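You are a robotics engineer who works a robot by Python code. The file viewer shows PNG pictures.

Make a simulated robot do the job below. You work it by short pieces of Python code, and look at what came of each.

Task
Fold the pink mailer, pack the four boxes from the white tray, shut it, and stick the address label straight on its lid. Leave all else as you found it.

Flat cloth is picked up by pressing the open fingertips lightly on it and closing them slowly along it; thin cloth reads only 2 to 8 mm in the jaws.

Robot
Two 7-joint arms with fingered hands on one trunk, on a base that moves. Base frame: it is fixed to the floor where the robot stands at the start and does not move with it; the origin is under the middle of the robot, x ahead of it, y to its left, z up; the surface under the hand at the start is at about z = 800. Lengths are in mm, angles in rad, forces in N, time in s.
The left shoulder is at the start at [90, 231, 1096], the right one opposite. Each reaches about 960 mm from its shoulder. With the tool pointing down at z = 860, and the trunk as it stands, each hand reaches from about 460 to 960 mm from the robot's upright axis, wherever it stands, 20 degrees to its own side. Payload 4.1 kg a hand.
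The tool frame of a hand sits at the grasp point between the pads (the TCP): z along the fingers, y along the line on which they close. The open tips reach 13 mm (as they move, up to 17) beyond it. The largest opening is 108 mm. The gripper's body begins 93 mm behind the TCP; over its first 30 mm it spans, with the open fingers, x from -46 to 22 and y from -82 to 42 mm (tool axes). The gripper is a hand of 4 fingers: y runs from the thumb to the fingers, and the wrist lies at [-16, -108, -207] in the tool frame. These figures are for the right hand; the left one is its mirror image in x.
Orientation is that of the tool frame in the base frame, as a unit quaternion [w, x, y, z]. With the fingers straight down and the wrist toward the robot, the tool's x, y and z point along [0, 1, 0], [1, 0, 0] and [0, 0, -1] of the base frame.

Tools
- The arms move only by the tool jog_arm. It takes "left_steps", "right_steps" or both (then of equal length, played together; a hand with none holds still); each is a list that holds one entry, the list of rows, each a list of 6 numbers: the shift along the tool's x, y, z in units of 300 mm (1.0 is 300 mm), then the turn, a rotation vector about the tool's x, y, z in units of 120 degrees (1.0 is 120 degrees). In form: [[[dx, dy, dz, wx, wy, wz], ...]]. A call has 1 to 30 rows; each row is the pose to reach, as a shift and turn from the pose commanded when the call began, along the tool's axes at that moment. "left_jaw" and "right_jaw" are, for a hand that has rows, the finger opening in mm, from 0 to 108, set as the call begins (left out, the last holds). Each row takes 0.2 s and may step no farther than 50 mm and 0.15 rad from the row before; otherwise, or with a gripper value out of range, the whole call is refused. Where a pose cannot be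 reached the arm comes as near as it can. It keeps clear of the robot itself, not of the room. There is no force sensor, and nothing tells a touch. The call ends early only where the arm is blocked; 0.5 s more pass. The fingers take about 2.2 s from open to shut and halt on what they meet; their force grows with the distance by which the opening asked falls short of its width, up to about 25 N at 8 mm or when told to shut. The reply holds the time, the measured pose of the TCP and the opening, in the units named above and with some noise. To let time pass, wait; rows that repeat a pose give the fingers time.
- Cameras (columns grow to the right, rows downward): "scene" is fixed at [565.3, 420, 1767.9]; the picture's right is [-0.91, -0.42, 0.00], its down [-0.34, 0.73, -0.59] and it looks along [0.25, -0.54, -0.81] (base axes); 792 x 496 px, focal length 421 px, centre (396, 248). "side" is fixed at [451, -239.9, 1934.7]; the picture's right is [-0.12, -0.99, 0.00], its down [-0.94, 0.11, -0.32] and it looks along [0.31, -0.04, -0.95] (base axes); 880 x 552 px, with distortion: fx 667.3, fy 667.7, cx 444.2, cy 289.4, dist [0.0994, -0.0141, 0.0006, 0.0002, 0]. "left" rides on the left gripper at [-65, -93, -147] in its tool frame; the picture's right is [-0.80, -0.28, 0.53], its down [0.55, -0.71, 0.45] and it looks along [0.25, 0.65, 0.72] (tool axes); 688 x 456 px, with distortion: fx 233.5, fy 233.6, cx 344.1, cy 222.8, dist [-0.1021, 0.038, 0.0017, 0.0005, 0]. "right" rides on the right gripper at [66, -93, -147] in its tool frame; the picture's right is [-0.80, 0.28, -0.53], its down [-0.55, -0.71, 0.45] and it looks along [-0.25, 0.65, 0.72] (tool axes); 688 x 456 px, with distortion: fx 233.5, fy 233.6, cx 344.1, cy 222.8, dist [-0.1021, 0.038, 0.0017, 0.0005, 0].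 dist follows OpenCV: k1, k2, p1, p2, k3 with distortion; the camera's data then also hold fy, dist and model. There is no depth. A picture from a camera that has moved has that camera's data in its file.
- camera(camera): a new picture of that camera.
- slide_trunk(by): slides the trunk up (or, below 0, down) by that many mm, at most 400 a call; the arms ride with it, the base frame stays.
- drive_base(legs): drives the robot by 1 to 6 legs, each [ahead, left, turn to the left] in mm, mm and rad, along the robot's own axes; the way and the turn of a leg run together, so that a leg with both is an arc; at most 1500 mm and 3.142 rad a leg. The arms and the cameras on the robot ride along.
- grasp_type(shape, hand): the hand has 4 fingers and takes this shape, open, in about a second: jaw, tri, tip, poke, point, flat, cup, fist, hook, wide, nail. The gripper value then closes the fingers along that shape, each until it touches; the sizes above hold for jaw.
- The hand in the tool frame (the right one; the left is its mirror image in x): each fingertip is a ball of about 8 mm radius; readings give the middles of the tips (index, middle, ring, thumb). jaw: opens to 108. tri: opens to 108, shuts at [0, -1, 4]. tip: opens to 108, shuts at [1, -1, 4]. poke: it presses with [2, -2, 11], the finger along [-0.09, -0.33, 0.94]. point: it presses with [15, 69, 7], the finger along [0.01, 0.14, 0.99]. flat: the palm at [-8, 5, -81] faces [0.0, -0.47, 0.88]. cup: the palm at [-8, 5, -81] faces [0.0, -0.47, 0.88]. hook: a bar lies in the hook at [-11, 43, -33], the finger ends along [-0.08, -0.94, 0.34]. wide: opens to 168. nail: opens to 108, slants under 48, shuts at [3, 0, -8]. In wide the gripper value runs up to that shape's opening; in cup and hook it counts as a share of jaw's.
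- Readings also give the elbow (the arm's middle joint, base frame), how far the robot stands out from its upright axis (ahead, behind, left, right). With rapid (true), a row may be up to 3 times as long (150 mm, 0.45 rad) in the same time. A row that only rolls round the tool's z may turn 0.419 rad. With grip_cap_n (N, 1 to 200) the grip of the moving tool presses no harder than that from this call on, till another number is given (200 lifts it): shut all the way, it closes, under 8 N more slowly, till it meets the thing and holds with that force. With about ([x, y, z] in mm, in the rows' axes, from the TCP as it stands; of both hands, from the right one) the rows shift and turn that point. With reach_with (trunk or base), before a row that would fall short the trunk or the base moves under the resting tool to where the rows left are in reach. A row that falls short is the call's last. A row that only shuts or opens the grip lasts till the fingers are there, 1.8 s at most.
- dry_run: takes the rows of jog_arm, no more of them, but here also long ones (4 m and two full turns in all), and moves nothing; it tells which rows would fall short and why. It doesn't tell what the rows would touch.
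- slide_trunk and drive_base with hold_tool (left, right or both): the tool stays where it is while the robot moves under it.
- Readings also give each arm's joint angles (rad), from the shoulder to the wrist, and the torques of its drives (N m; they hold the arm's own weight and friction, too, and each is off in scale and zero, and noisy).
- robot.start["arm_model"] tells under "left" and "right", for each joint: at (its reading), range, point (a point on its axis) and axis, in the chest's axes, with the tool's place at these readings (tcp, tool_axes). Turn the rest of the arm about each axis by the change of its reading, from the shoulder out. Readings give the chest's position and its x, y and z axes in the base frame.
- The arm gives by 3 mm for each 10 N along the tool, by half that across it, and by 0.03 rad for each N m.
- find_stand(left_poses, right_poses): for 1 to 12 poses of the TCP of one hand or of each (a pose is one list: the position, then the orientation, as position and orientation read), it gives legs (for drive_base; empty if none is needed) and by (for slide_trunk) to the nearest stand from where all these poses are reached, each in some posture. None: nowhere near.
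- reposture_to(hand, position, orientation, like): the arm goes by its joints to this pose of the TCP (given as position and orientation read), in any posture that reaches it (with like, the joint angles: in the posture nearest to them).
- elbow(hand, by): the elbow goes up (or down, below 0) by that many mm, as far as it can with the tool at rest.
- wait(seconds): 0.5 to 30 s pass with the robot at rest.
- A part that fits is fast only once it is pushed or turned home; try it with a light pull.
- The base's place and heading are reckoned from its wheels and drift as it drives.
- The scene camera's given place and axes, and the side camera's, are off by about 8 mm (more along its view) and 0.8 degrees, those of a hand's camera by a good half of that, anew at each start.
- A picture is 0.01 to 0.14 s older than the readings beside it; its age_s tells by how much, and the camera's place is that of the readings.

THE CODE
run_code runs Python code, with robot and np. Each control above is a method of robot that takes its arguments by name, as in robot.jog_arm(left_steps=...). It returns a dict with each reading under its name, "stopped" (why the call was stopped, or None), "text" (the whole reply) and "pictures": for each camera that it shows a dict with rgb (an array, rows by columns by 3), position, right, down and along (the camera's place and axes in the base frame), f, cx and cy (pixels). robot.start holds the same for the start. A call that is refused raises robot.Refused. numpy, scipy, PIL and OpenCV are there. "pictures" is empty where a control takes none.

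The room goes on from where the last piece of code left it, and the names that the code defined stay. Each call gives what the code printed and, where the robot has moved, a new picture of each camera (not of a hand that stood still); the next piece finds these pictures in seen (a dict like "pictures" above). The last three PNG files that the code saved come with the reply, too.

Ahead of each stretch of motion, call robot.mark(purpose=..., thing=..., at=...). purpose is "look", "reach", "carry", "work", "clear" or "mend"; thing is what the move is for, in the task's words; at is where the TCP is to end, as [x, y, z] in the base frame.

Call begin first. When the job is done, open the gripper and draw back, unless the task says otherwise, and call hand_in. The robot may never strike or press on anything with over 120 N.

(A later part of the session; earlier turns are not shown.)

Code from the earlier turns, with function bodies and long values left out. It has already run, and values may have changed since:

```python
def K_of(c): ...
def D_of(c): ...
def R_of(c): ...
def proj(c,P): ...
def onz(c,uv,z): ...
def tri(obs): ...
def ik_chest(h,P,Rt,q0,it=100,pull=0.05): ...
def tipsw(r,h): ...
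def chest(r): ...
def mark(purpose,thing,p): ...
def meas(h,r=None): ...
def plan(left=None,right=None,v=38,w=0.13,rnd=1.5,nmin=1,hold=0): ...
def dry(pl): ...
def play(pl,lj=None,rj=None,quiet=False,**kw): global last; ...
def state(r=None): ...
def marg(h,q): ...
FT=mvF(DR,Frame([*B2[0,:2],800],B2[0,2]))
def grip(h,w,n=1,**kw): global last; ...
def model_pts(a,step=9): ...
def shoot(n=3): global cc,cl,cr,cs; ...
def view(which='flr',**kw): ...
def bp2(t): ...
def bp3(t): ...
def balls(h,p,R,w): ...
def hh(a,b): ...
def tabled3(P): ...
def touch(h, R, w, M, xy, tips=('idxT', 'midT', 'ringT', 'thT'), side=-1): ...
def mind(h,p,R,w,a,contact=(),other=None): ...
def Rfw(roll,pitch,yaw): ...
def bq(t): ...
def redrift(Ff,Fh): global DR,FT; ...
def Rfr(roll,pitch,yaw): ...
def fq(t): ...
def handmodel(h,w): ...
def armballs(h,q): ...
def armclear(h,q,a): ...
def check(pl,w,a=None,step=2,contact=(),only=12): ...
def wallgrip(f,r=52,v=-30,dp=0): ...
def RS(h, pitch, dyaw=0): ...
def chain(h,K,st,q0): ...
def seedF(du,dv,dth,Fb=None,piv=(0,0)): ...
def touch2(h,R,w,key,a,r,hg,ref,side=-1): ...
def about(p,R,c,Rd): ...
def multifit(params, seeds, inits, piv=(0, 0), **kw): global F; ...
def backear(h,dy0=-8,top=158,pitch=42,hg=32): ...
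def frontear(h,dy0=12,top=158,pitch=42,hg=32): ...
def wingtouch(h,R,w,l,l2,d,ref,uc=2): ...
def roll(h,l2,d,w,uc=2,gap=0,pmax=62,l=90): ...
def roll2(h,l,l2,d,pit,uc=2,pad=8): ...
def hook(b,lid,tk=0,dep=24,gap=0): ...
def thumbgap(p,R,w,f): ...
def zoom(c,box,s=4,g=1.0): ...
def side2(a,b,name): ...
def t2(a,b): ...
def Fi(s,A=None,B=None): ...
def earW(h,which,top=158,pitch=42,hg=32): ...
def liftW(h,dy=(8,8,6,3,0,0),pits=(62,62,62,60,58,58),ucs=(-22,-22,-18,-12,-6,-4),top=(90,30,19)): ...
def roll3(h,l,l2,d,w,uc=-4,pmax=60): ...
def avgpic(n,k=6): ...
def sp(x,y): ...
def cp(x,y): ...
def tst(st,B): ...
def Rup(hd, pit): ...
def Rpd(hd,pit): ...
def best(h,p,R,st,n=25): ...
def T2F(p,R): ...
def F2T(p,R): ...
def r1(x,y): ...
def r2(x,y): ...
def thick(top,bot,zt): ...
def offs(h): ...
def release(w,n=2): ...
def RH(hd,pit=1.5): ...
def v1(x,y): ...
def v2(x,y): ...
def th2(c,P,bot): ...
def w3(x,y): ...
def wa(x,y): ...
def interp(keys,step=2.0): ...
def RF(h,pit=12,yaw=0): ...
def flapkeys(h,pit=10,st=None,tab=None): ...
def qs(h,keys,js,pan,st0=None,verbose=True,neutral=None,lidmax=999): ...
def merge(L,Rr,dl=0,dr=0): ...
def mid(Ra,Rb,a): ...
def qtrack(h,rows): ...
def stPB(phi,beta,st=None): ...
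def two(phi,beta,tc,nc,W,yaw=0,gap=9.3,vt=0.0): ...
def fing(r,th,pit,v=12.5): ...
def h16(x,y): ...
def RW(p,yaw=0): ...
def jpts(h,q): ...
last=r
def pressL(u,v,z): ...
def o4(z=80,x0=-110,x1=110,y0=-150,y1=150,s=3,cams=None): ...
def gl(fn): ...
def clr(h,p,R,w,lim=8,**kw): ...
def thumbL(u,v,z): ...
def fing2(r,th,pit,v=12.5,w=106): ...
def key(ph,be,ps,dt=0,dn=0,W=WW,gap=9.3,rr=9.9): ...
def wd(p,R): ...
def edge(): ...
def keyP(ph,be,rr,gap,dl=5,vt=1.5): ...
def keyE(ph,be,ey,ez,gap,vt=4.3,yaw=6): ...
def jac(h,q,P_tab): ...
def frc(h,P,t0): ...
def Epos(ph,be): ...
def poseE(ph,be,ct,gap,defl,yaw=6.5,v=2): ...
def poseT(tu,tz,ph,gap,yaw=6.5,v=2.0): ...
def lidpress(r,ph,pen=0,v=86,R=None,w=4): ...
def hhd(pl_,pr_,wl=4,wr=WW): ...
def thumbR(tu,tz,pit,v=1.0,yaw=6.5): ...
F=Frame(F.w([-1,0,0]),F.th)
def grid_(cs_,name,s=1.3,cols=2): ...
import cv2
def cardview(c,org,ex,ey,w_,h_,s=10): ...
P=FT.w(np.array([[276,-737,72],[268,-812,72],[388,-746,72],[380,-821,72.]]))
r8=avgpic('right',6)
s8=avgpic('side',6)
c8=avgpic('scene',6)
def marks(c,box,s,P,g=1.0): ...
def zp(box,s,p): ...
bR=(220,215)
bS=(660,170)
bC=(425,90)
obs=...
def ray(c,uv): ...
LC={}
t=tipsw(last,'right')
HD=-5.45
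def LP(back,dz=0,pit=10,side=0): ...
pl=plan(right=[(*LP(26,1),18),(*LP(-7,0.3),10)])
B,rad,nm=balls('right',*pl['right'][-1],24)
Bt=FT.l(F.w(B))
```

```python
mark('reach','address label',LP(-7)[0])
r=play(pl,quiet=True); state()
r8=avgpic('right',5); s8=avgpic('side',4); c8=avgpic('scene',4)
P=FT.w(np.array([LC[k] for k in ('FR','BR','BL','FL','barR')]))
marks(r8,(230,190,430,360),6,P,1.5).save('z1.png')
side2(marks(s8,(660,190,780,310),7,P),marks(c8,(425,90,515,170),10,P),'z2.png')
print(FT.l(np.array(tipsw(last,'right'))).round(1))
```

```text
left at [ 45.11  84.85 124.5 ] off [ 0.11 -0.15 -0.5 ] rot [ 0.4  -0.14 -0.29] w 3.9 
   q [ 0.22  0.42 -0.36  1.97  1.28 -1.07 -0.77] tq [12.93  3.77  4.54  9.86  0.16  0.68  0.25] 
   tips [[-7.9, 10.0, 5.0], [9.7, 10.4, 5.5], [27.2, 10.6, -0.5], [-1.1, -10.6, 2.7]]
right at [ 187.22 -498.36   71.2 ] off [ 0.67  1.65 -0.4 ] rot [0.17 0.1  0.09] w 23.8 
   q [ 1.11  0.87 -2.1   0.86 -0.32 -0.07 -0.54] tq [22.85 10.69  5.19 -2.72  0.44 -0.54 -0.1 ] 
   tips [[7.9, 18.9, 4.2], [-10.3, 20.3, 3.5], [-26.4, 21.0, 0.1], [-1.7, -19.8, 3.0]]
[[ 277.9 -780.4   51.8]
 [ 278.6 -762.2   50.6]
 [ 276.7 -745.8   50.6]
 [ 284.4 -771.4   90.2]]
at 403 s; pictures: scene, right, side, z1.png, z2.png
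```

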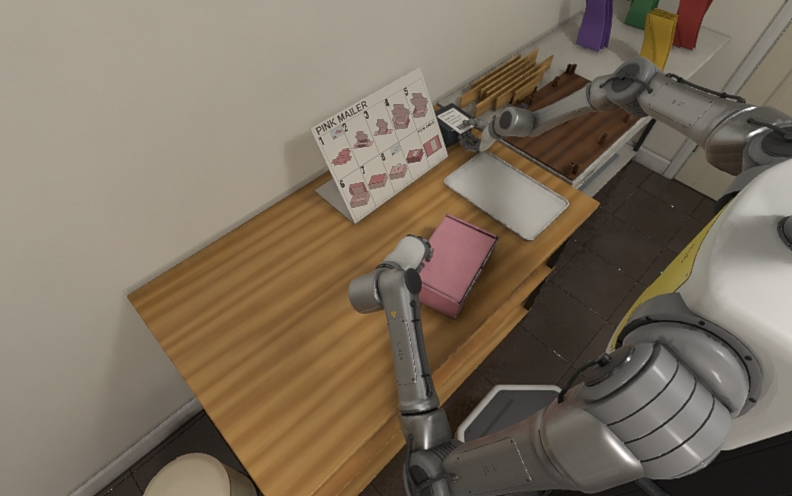

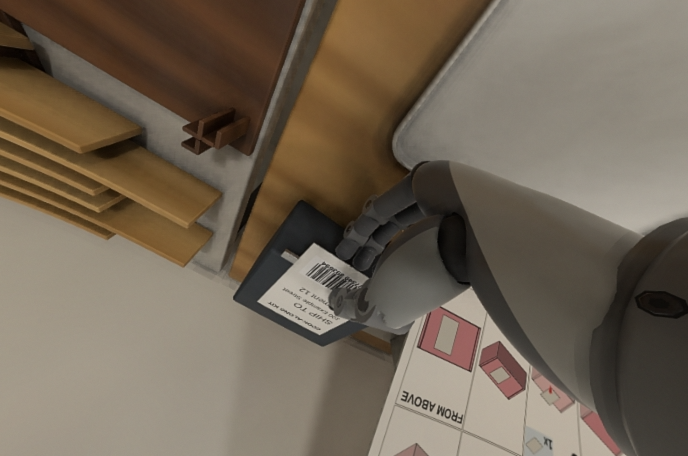

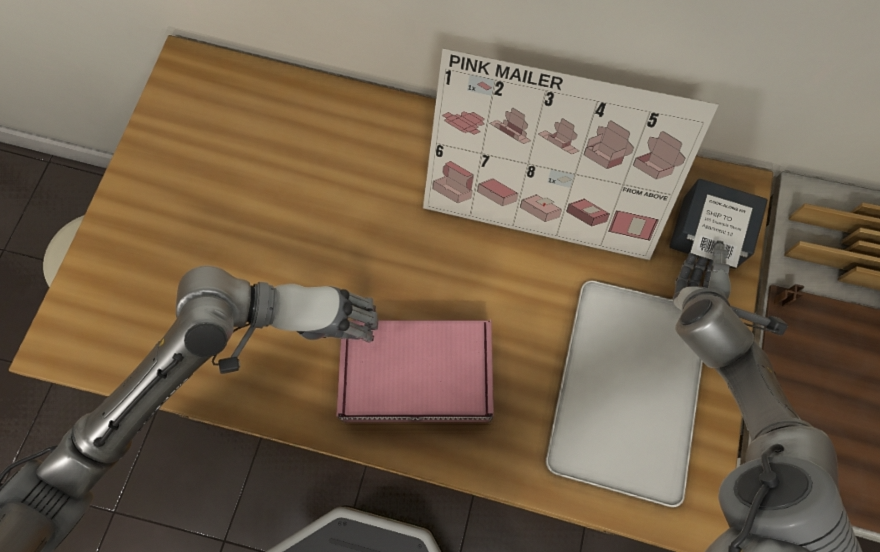

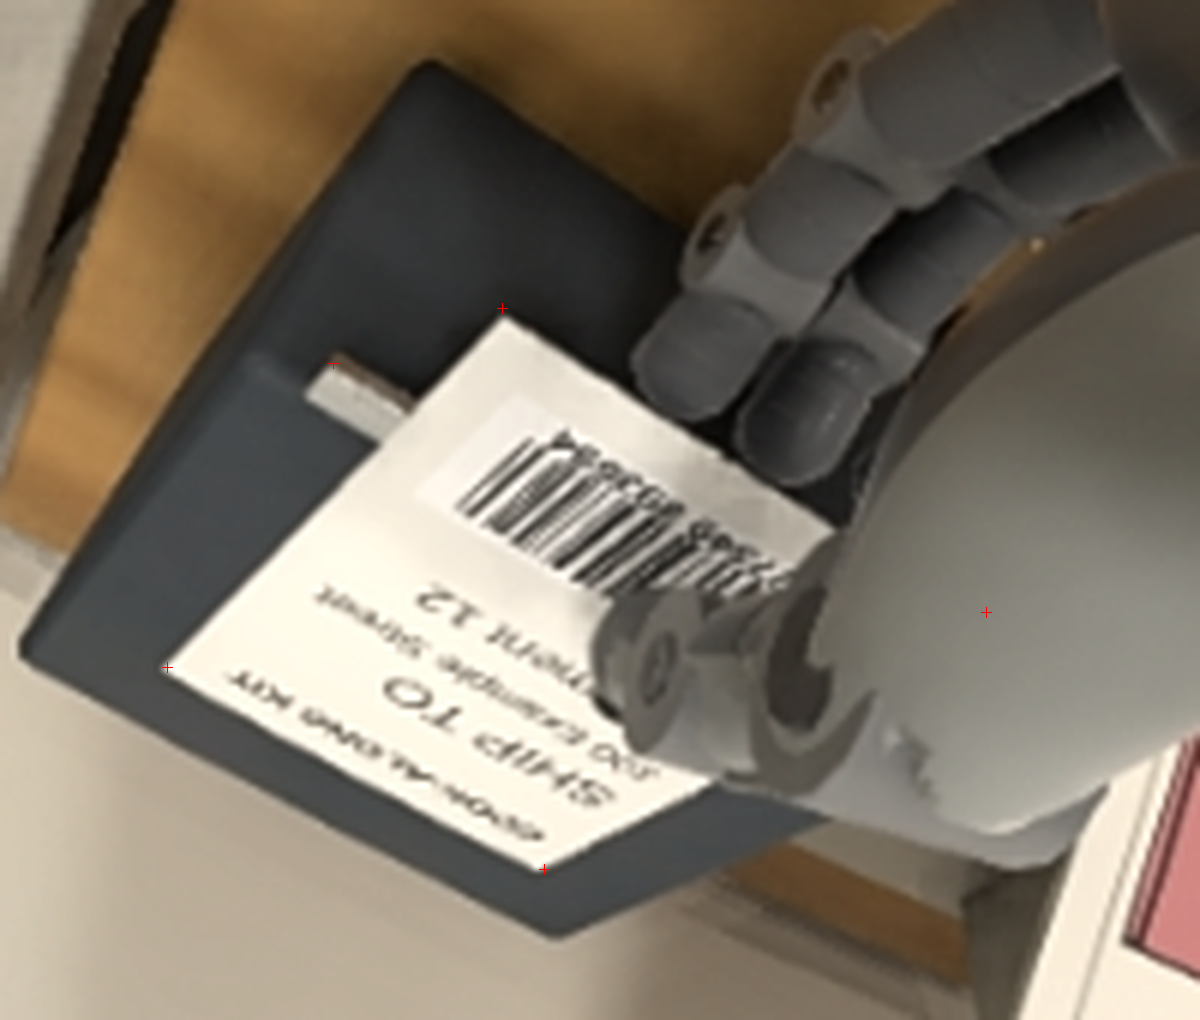

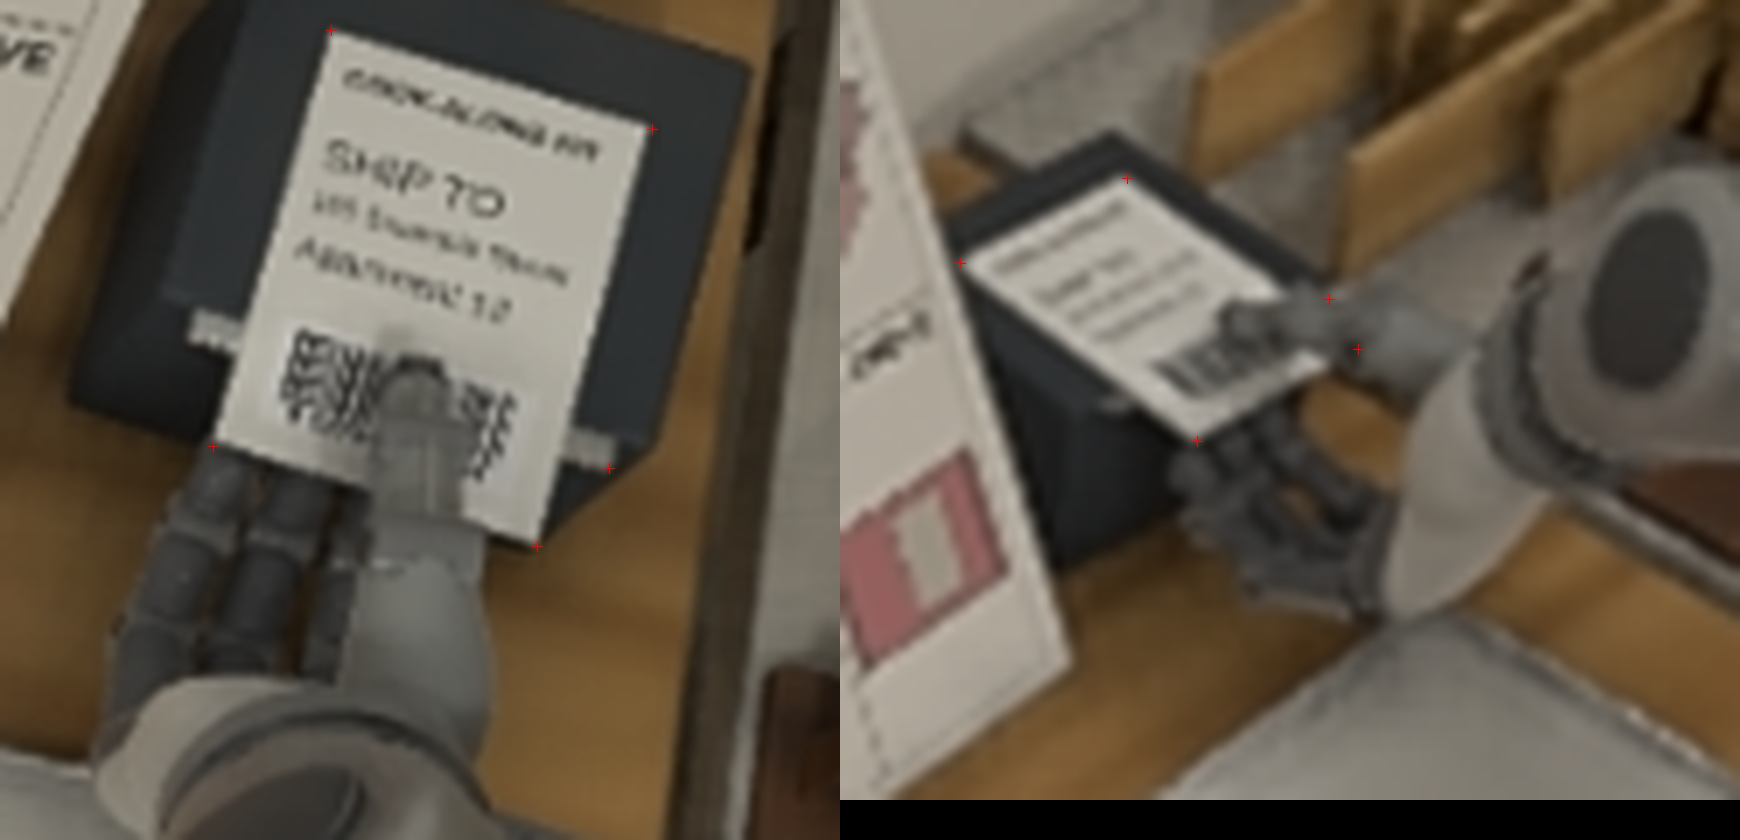

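```python
grip('right',0,n=1,grip_cap_n=12); state()
r8=avgpic('right',5); s8=avgpic('side',4); c8=avgpic('scene',4)
marks(r8,(230,190,430,360),6,P,1.5).save('z1.png')
side2(marks(s8,(660,190,780,310),7,P),marks(c8,(425,90,515,170),10,P),'z2.png')
print(FT.l(np.array(tipsw(last,'right'))).round(1))
```

```text
left at [ 45.31  84.77 124.4 ] off [ 0.31 -0.23 -0.6 ] rot [ 0.4  -0.14 -0.29] w 3.9 
   q [ 0.22  0.42 -0.36  1.97  1.28 -1.07 -0.77] tq [12.83  3.82  4.42 10.08  0.13  0.72  0.28] 
   tips [[-7.9, 10.0, 5.0], [9.7, 10.4, 5.5], [27.2, 10.6, -0.5], [-1.1, -10.6, 2.7]]
right at [ 187.22 -498.36   71.  ] off [ 0.67  1.65 -0.6 ] rot [0.22 0.04 0.01] w 0.0 
   q [ 1.11  0.87 -2.1   0.86 -0.32 -0.07 -0.54] tq [23.76 11.32  5.   -2.69  0.38 -0.58 -0.03] 
   tips [[8.3, 4.5, 3.8], [-10.3, 3.7, 3.6], [-26.9, 3.7, 1.5], [0.0, -12.3, 4.3]]
[[ 279.9 -781.    65.9]
 [ 281.6 -762.5   66.8]
 [ 281.2 -745.8   67.2]
 [ 284.2 -773.1   82.4]]
at 405 s; pictures: scene, right, side, z1.png, z2.png
```

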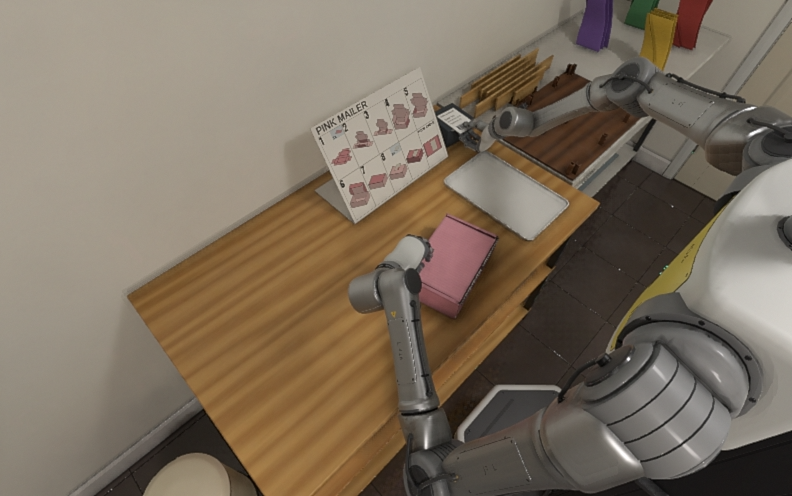

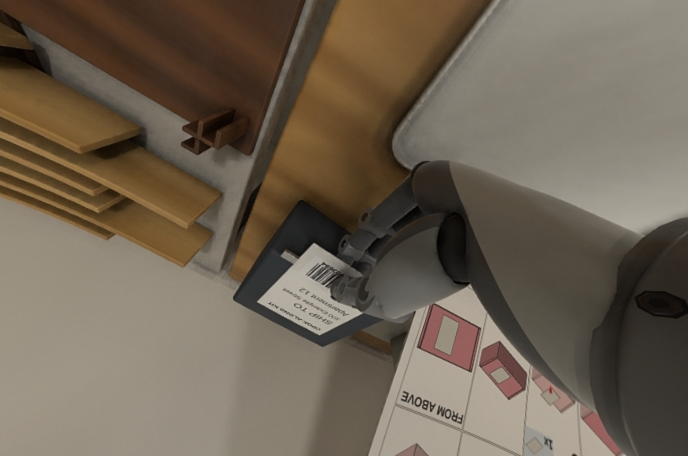

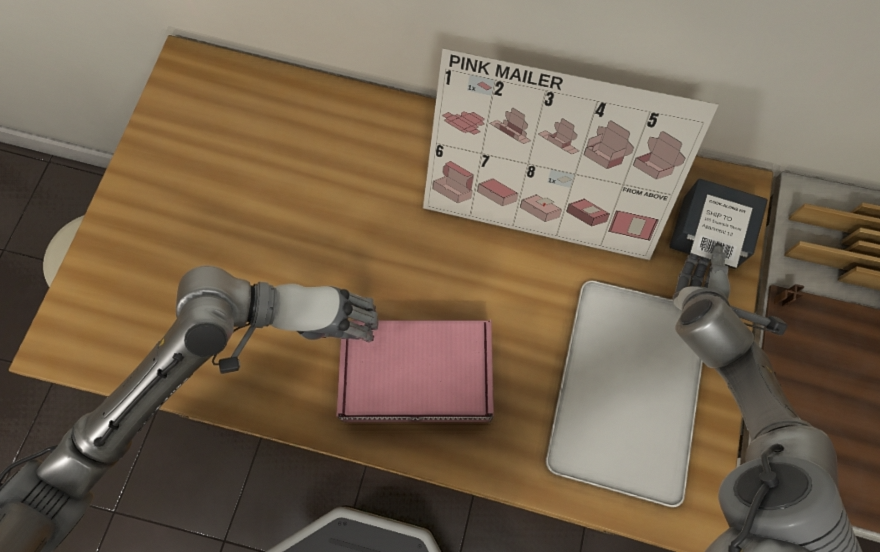

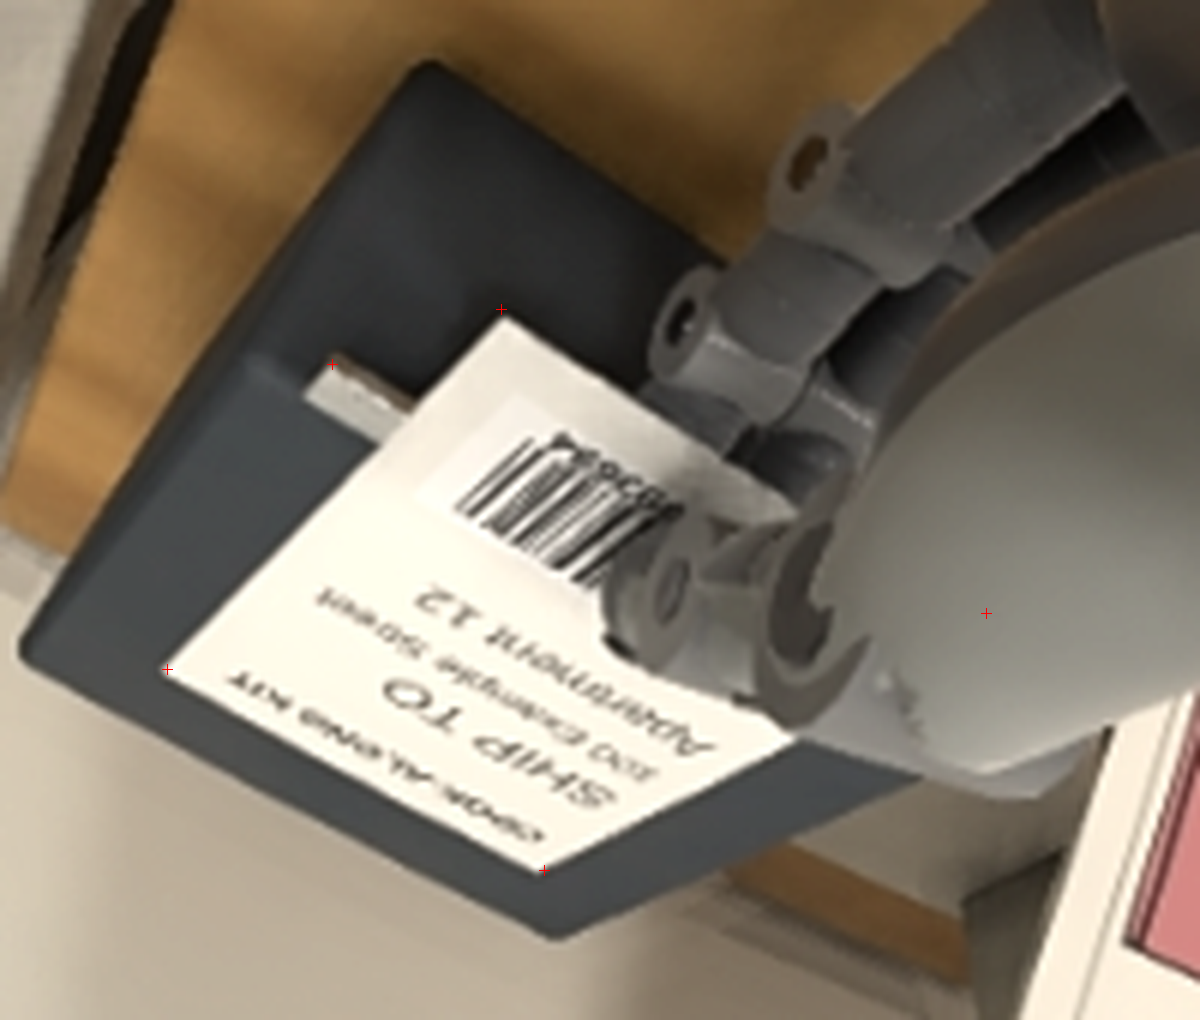

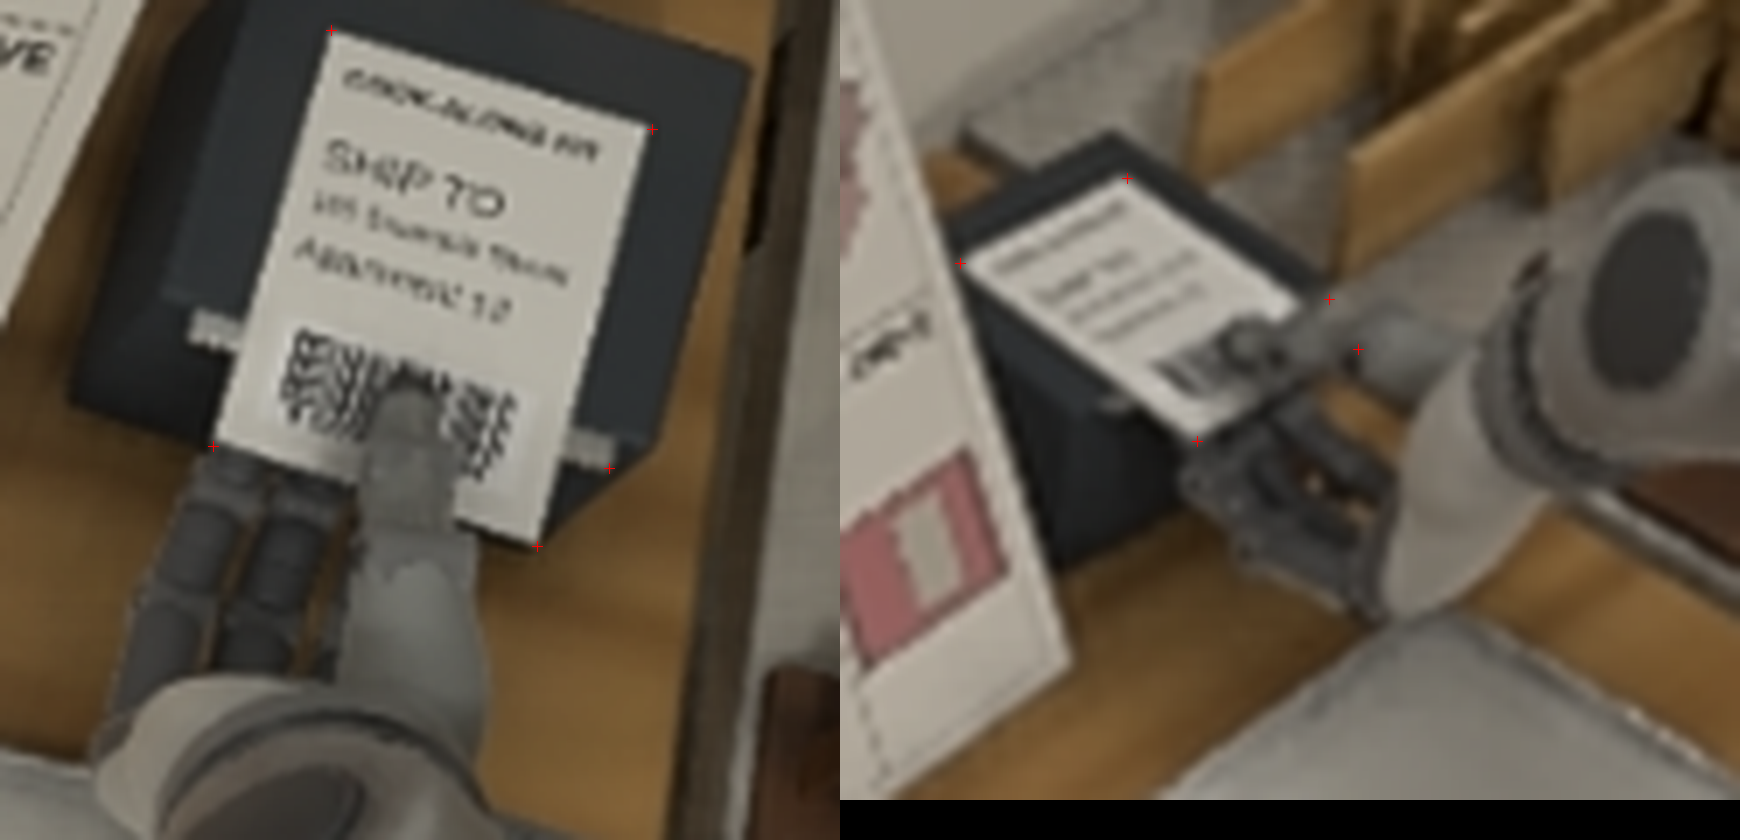

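```python
tq_g=np.array(last['right_joint torques'])
mark('carry','address label',LP(-3,20,12)[0])
pl=plan(right=[(*LP(-4,18,12),6)])
r=play(pl,quiet=True); state(); frc('right',meas('right')[0],tq_g)
r8=avgpic('right',5); s8=avgpic('side',4); c8=avgpic('scene',4)
marks(r8,(230,190,430,360),6,P,1.5).save('z1.png')
side2(marks(s8,(660,170,780,290),7,P),marks(c8,(425,90,515,170),10,P),'z2.png')
print(FT.l(np.array(tipsw(last,'right'))).round(1))
```

```text
left at [ 45.21  84.76 124.5 ] off [ 0.21 -0.24 -0.5 ] rot [ 0.4  -0.14 -0.29] w 3.9 
   q [ 0.22  0.42 -0.36  1.97  1.28 -1.07 -0.77] tq [12.71  3.79  4.45 10.11  0.09  0.68  0.27] 
   tips [[-7.9, 10.0, 5.0], [9.7, 10.4, 5.5], [27.2, 10.6, -0.5], [-1.1, -10.6, 2.7]]
right at [ 185.12 -500.57   90.  ] off [ 1.39 -1.61  0.7 ] rot [ 0.11  0.07 -0.03] w 0.0 
   q [ 1.2   0.89 -2.22  0.94 -0.28 -0.05 -0.5 ] tq [24.04 10.11  4.8  -2.92  0.49 -0.67 -0.05] 
   tips [[7.8, 4.0, 2.7], [-9.3, 2.4, 3.6], [-27.5, -0.2, 1.0], [1.4, -7.7, 3.2]]
right force on the thing [ 4.3 -1.5 -3.1] res [ 0.3  -0.17 -0.41  0.09  0.05 -0.05  0.01]
[[ 277.4 -783.1   85.5]
 [ 280.2 -766.2   86.9]
 [ 280.  -747.9   90. ]
 [ 280.9 -777.    96.9]]
at 406 s; pictures: scene, right, side, z1.png, z2.png
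```

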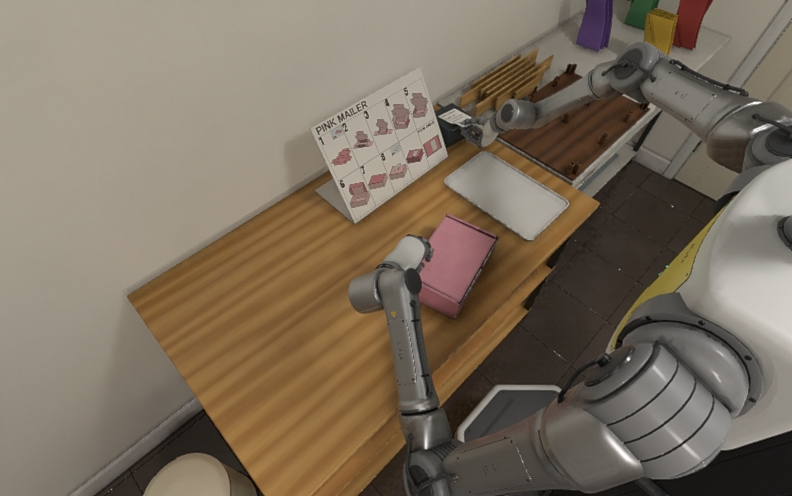

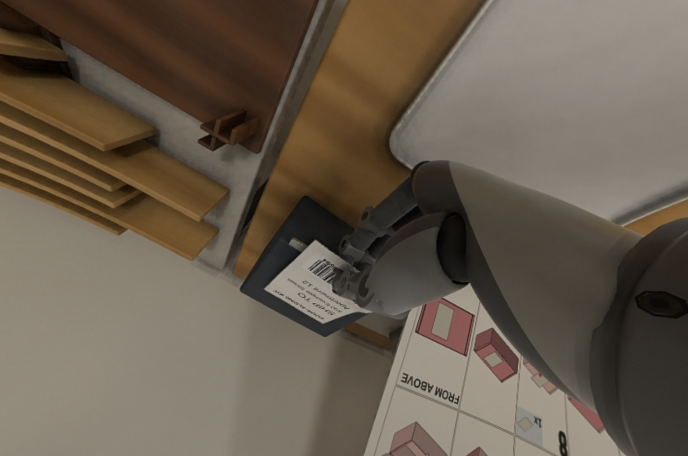

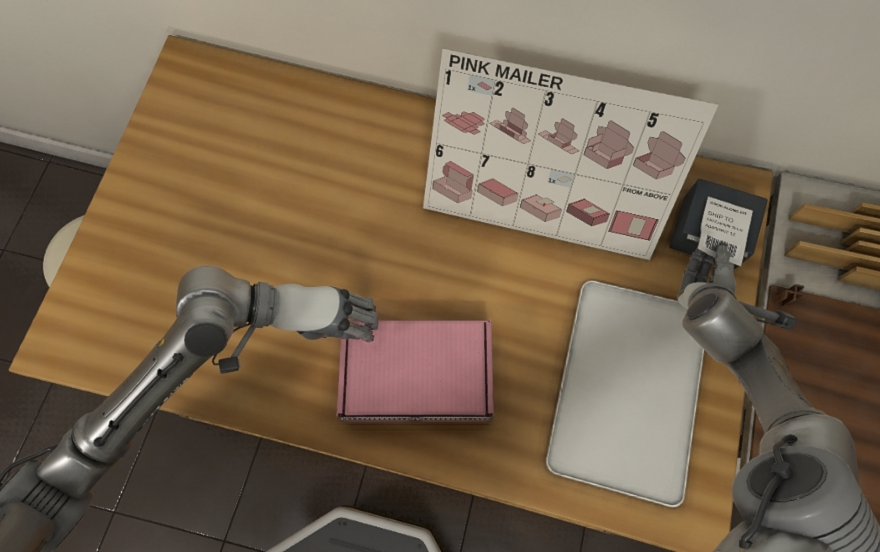

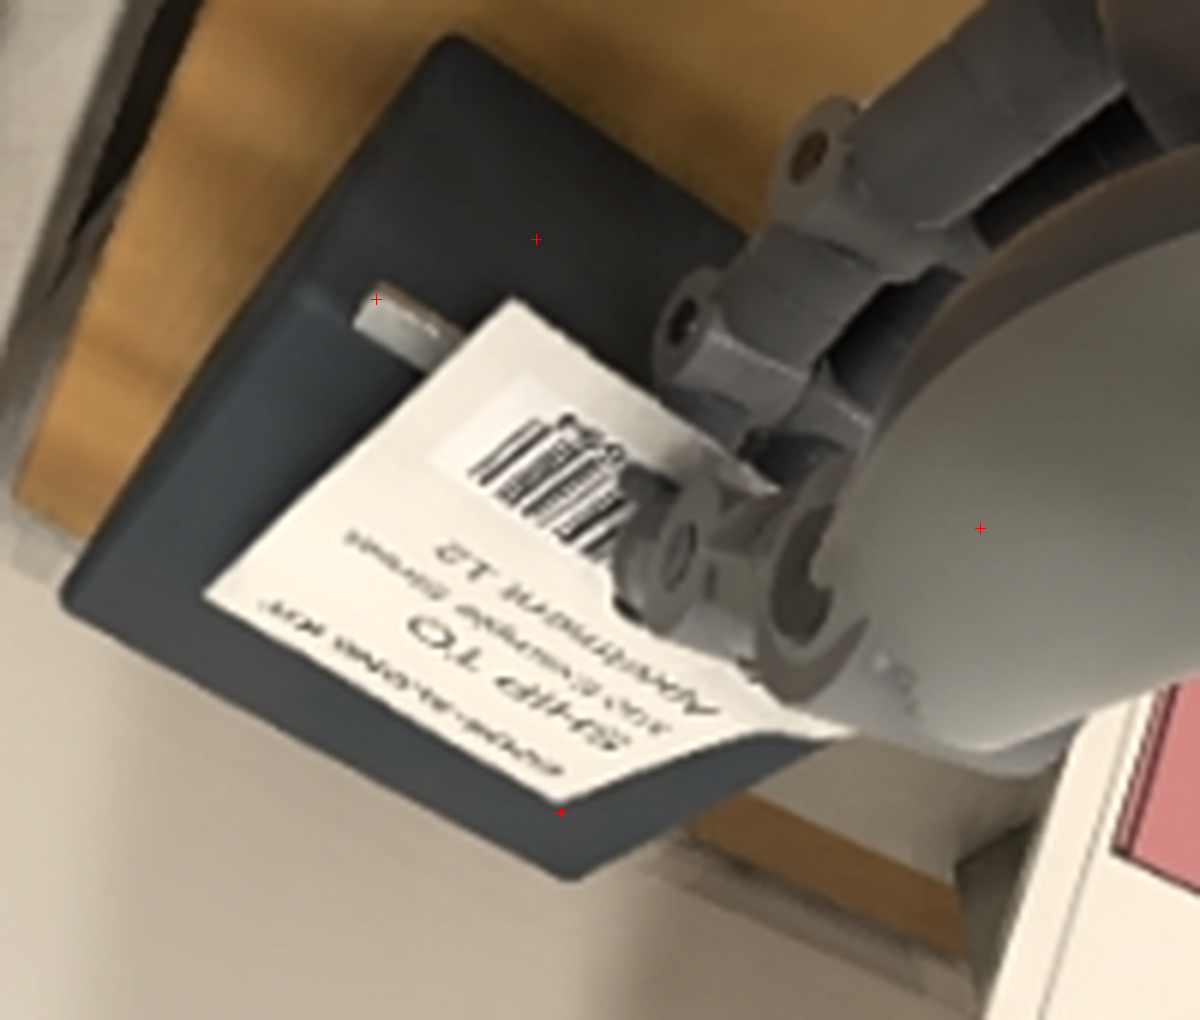

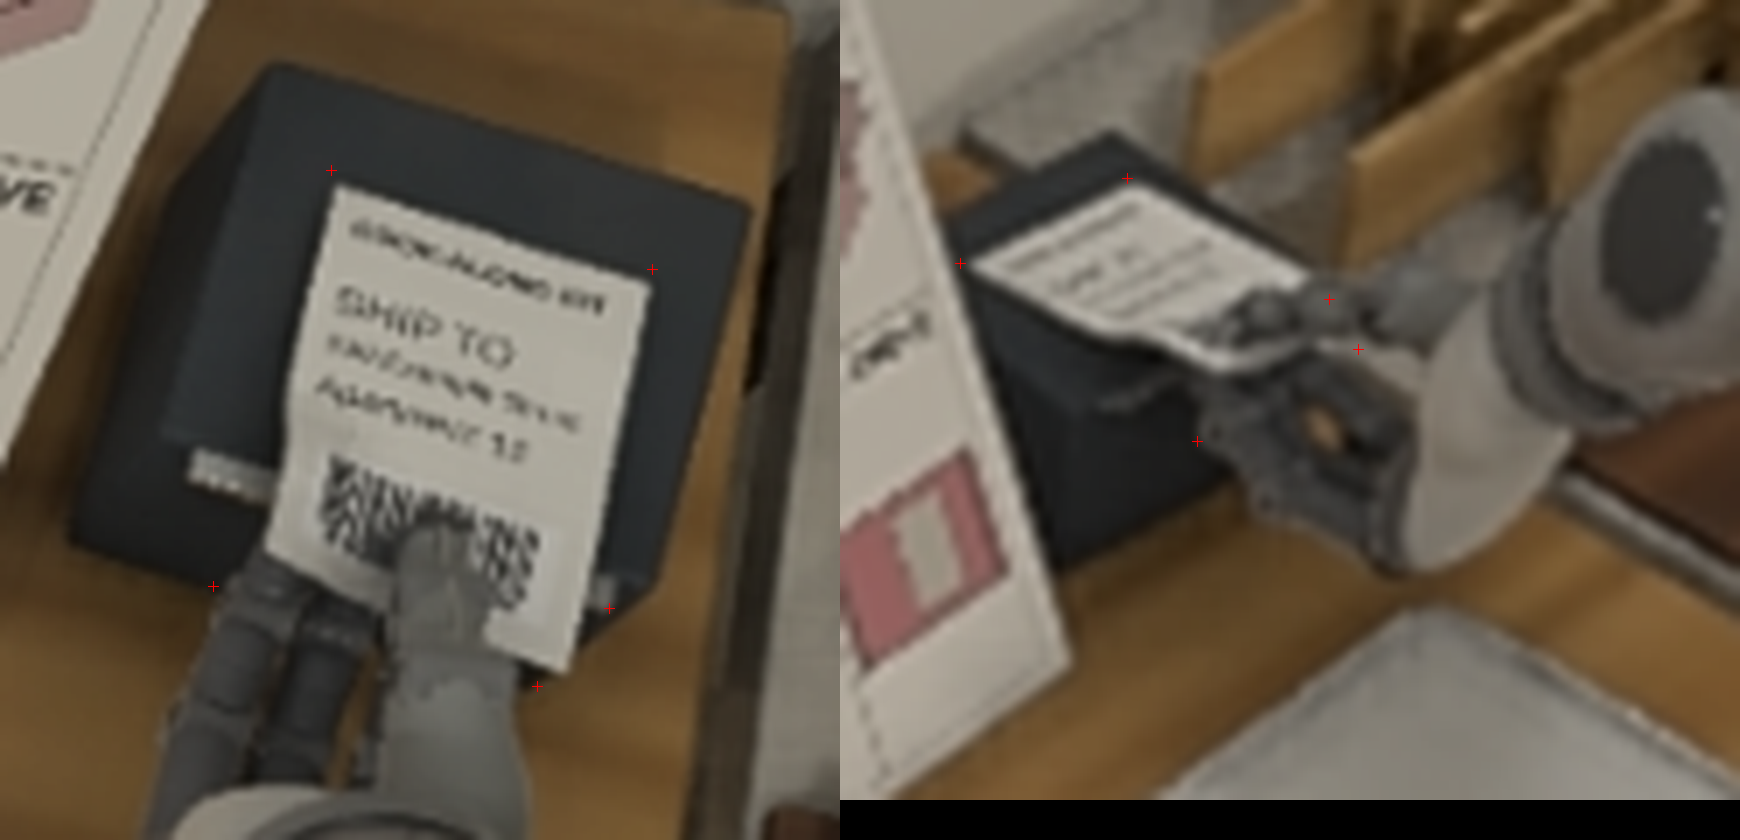

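```python
def qtr(h,rows,pull=0.0,every=2):
    q=np.array(last[h+'_joint angles']); cp,cR=chest(last)
    for i,(p,R) in enumerate(rows):
        q,e,er=ik_chest(h,cR.T@(F.w(p)-cp),cR.T@F.R@R,q,pull=pull)
        if i%every==0 or i==len(rows)-1: print(h,i,p.round(0),np.round(q,2),round(marg(h,q),2),round(e,1))
    return q
pl=plan(right=[(*LP(20,65,15),14),(*LP(80,105,15,20),24)])
qtr('right',pl['right'],every=1)
dry(pl)
```

```text
right 0 [ 182. -498.   93.] [ 1.2   0.89 -2.22  0.93 -0.27 -0.04 -0.5 ] 0.35 0.0
right 1 [ 177. -496.  104.] [ 1.25  0.92 -2.27  0.99 -0.27 -0.05 -0.48] 0.29 0.0
right 2 [ 171. -494.  115.] [ 1.31  0.94 -2.33  1.05 -0.26 -0.06 -0.46] 0.24 0.0
right 3 [ 166. -492.  127.] [ 1.36  0.95 -2.38  1.11 -0.25 -0.07 -0.44] 0.18 0.0
right 4 [ 158. -488.  138.] [ 1.41  0.97 -2.43  1.18 -0.24 -0.08 -0.42] 0.13 0.0
right 5 [ 145. -477.  150.] [ 1.48  1.   -2.5   1.28 -0.24 -0.14 -0.4 ] 0.07 0.0
right 6 [ 130. -465.  162.] [ 1.54  1.03 -2.55  1.4  -0.2  -0.2  -0.44] 0.02 0.1
right 7 [ 117. -455.  172.] [ 1.57  1.07 -2.55  1.51 -0.1  -0.27 -0.57] 0.02 0.1
right 8 [ 112. -451.  176.] [ 1.58  1.08 -2.55  1.55 -0.08 -0.29 -0.6 ] 0.02 0.1
rows 9 every row is in reach
right fingertips at the last pose, as now bent (base frame): [[753.0, -675.0, 972.0], [762.0, -659.0, 972.0], [768.0, -643.0, 976.0], [759.0, -670.0, 983.0]]
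at 406 s; pictures: scene, side
```

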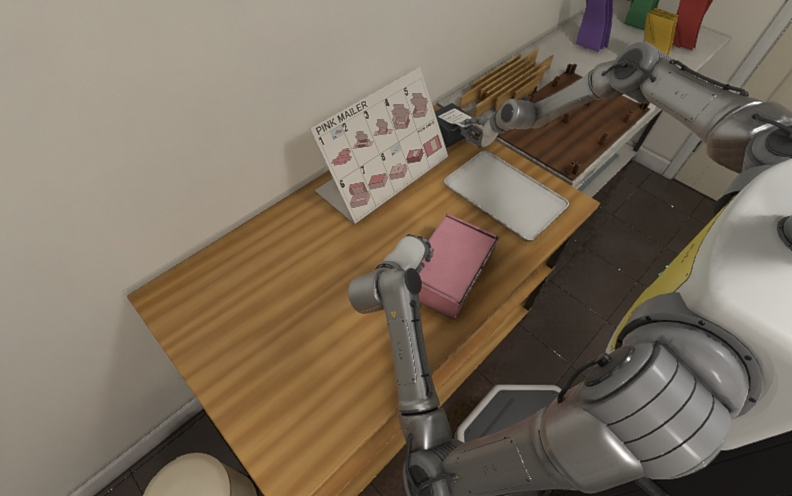

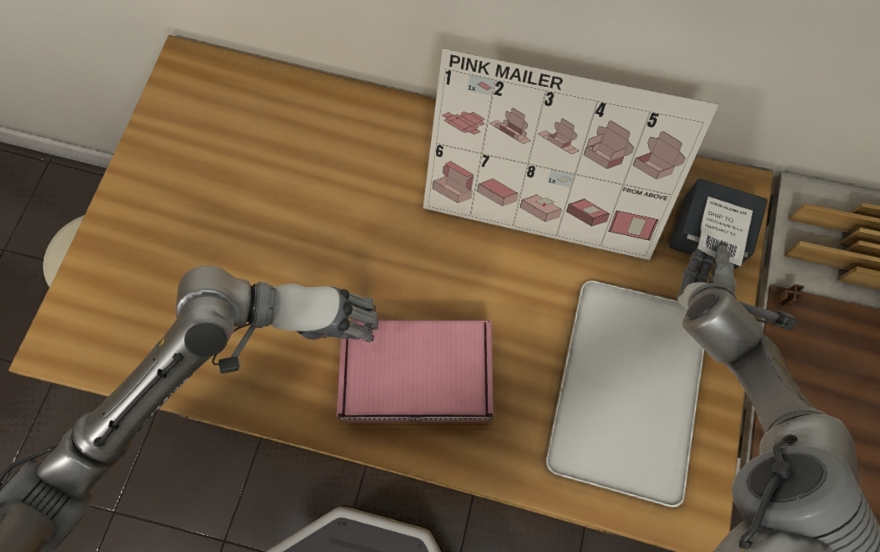

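```python
pl=plan(right=[(*LP(22,45,15),12),(*LP(90,72,18,25),24),(*T2F([110,-640,165],Rup(3,18)),32),((-52,-60,175),Rup(0,18),32)])
qtr('right',pl['right'],every=1);print()
qtr('right',pl['right'],pull=0.002,every=2)
```

```text
right 0 [ 181. -498.   92.] [ 1.2   0.89 -2.22  0.93 -0.27 -0.04 -0.5 ] 0.35 0.0
right 1 [ 174. -495.  100.] [ 1.25  0.92 -2.28  0.99 -0.27 -0.06 -0.47] 0.29 0.0
right 2 [ 166. -492.  109.] [ 1.3   0.94 -2.33  1.06 -0.26 -0.07 -0.46] 0.23 0.0
right 3 [ 156. -487.  117.] [ 1.36  0.96 -2.39  1.14 -0.25 -0.09 -0.43] 0.17 0.0
right 4 [ 141. -474.  125.] [ 1.43  0.98 -2.47  1.25 -0.24 -0.13 -0.41] 0.09 0.0
right 5 [ 124. -459.  134.] [ 1.5   0.99 -2.55  1.37 -0.22 -0.19 -0.4 ] 0.02 0.1
right 6 [ 108. -443.  142.] [ 1.53  1.03 -2.55  1.5  -0.08 -0.26 -0.57] 0.02 0.1
right 7 [  95. -418.  148.] [ 1.56  1.06 -2.55  1.62 -0.05 -0.33 -0.64] 0.02 0.1
right 8 [  84. -389.  153.] [ 1.58  1.07 -2.55  1.72 -0.04 -0.4  -0.68] 0.02 0.1
right 9 [  72. -360.  159.] [ 1.6   1.08 -2.55  1.81 -0.04 -0.46 -0.71] 0.02 0.1
right 10 [  61. -331.  164.] [ 1.61  1.08 -2.55  1.9  -0.05 -0.52 -0.74] 0.02 0.1
right 11 [  49. -301.  166.] [ 1.62  1.07 -2.55  1.98 -0.05 -0.6  -0.75] 0.02 0.1
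right 12 [  37. -272.  167.] [ 1.63  1.05 -2.55  2.05 -0.05 -0.67 -0.76] 0.02 0.1
right 13 [  24. -243.  168.] [ 1.63  1.02 -2.55  2.12 -0.05 -0.75 -0.75] 0.02 0.1
right 14 [  12. -214.  169.] [ 1.63  0.98 -2.54  2.18 -0.05 -0.82 -0.74] 0.02 0.0
right 15 [  -0. -184.  170.] [ 1.62  0.94 -2.54  2.24 -0.04 -0.9  -0.74] 0.03 0.0
right 16 [ -12. -155.  171.] [ 1.62  0.88 -2.53  2.3  -0.03 -0.98 -0.73] 0.04 0.0
right 17 [ -25. -126.  173.] [ 1.61  0.82 -2.51  2.34 -0.02 -1.06 -0.72] 0.05 0.0
right 18 [-37. -97. 174.] [ 1.6   0.76 -2.5   2.39  0.   -1.14 -0.7 ] 0.07 0.0
right 19 [-48. -70. 175.] [ 1.59  0.69 -2.48  2.42  0.02 -1.21 -0.69] 0.09 0.0
right 20 [-52. -60. 175.] [ 1.59  0.67 -2.47  2.43  0.03 -1.24 -0.69] 0.1 0.0

right 0 [ 181. -498.   92.] [ 1.2   0.89 -2.22  0.93 -0.27 -0.04 -0.5 ] 0.35 0.0
right 2 [ 166. -492.  109.] [ 1.3   0.94 -2.33  1.06 -0.26 -0.07 -0.46] 0.23 0.0
right 4 [ 141. -474.  125.] [ 1.41  0.99 -2.45  1.27 -0.14 -0.15 -0.53] 0.12 0.0
right 6 [ 108. -443.  142.] [ 1.48  1.07 -2.44  1.54  0.09 -0.31 -0.81] 0.13 0.0
right 8 [  84. -389.  153.] [ 1.39  1.18 -2.23  1.78  0.23 -0.5  -1.14] 0.34 0.0
right 10 [  61. -331.  164.] [ 1.26  1.24 -2.01  1.97  0.27 -0.68 -1.33] 0.55 0.0
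right 12 [  37. -272.  167.] [ 1.13  1.23 -1.86  2.13  0.25 -0.85 -1.4 ] 0.48 0.0
right 14 [  12. -214.  169.] [ 1.03  1.18 -1.77  2.25  0.22 -1.02 -1.42] 0.36 0.0
right 16 [ -12. -155.  171.] [ 0.96  1.09 -1.72  2.35  0.17 -1.18 -1.44] 0.26 0.0
right 18 [-37. -97. 174.] [ 0.91  0.96 -1.7   2.42  0.13 -1.36 -1.45] 0.19 0.0
right 20 [-52. -60. 175.] [ 0.9   0.87 -1.73  2.46  0.11 -1.46 -1.43] 0.15 0.0
at 406 s; pictures: none, as the robot has not moved
```

```python
pl=plan(right=[(*LP(22,45,15),11),(*LP(110,75,18,35),22)])
mark('carry','address label',pl['right'][-1][0])
r=play(pl,quiet=True); state()
r8=avgpic('right',5); s8=avgpic('side',4); c8=avgpic('scene',4); l8=avgpic('left',4)
zoom(r8,(230,170,430,340),6,1.4).save('z1.png')
pt=F.w(meas('right')[0]); a=proj(s8,pt); b=proj(c8,pt); d=proj(l8,pt)
def bx(a,w,h,dx=0,dy=0): return (int(a[0]-w+dx),int(a[1]-h+dy),int(a[0]+w+dx),int(a[1]+h+dy))
side2(zoom(s8,bx(a,60,60,0,-20),7),zoom(c8,bx(b,45,45,-15,0),9),'z2.png')
zoom(l8,bx(d,50,50,-10,10),8,1.3).save('z3.png')
```

```text
left at [ 45.5   84.89 124.2 ] off [ 0.5  -0.11 -0.8 ] rot [ 0.29 -0.11 -0.18] w 3.9 
   q [ 0.22  0.42 -0.37  1.97  1.28 -1.07 -0.77] tq [13.23  3.49  4.52 10.22  0.13  0.7   0.26] 
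   tips [[-7.9, 10.0, 5.0], [9.7, 10.4, 5.5], [27.2, 10.6, -0.5], [-1.1, -10.6, 2.7]]
right at [  89.96 -425.71  147.5 ] off [0.78 0.59 1.2 ] rot [-0.03 -0.06  0.12] w 0.0 
   q [ 1.56  1.06 -2.56  1.63 -0.04 -0.36 -0.62] tq [21.02  5.21  5.35 -1.1  -0.13 -0.48 -0.08] 
   tips [[7.8, 4.0, 2.7], [-8.9, 3.0, 4.4], [-27.5, -0.2, 1.0], [1.4, -7.7, 3.2]]
at 409 s; pictures: scene, right, side, z1.png, z2.png, z3.png
```

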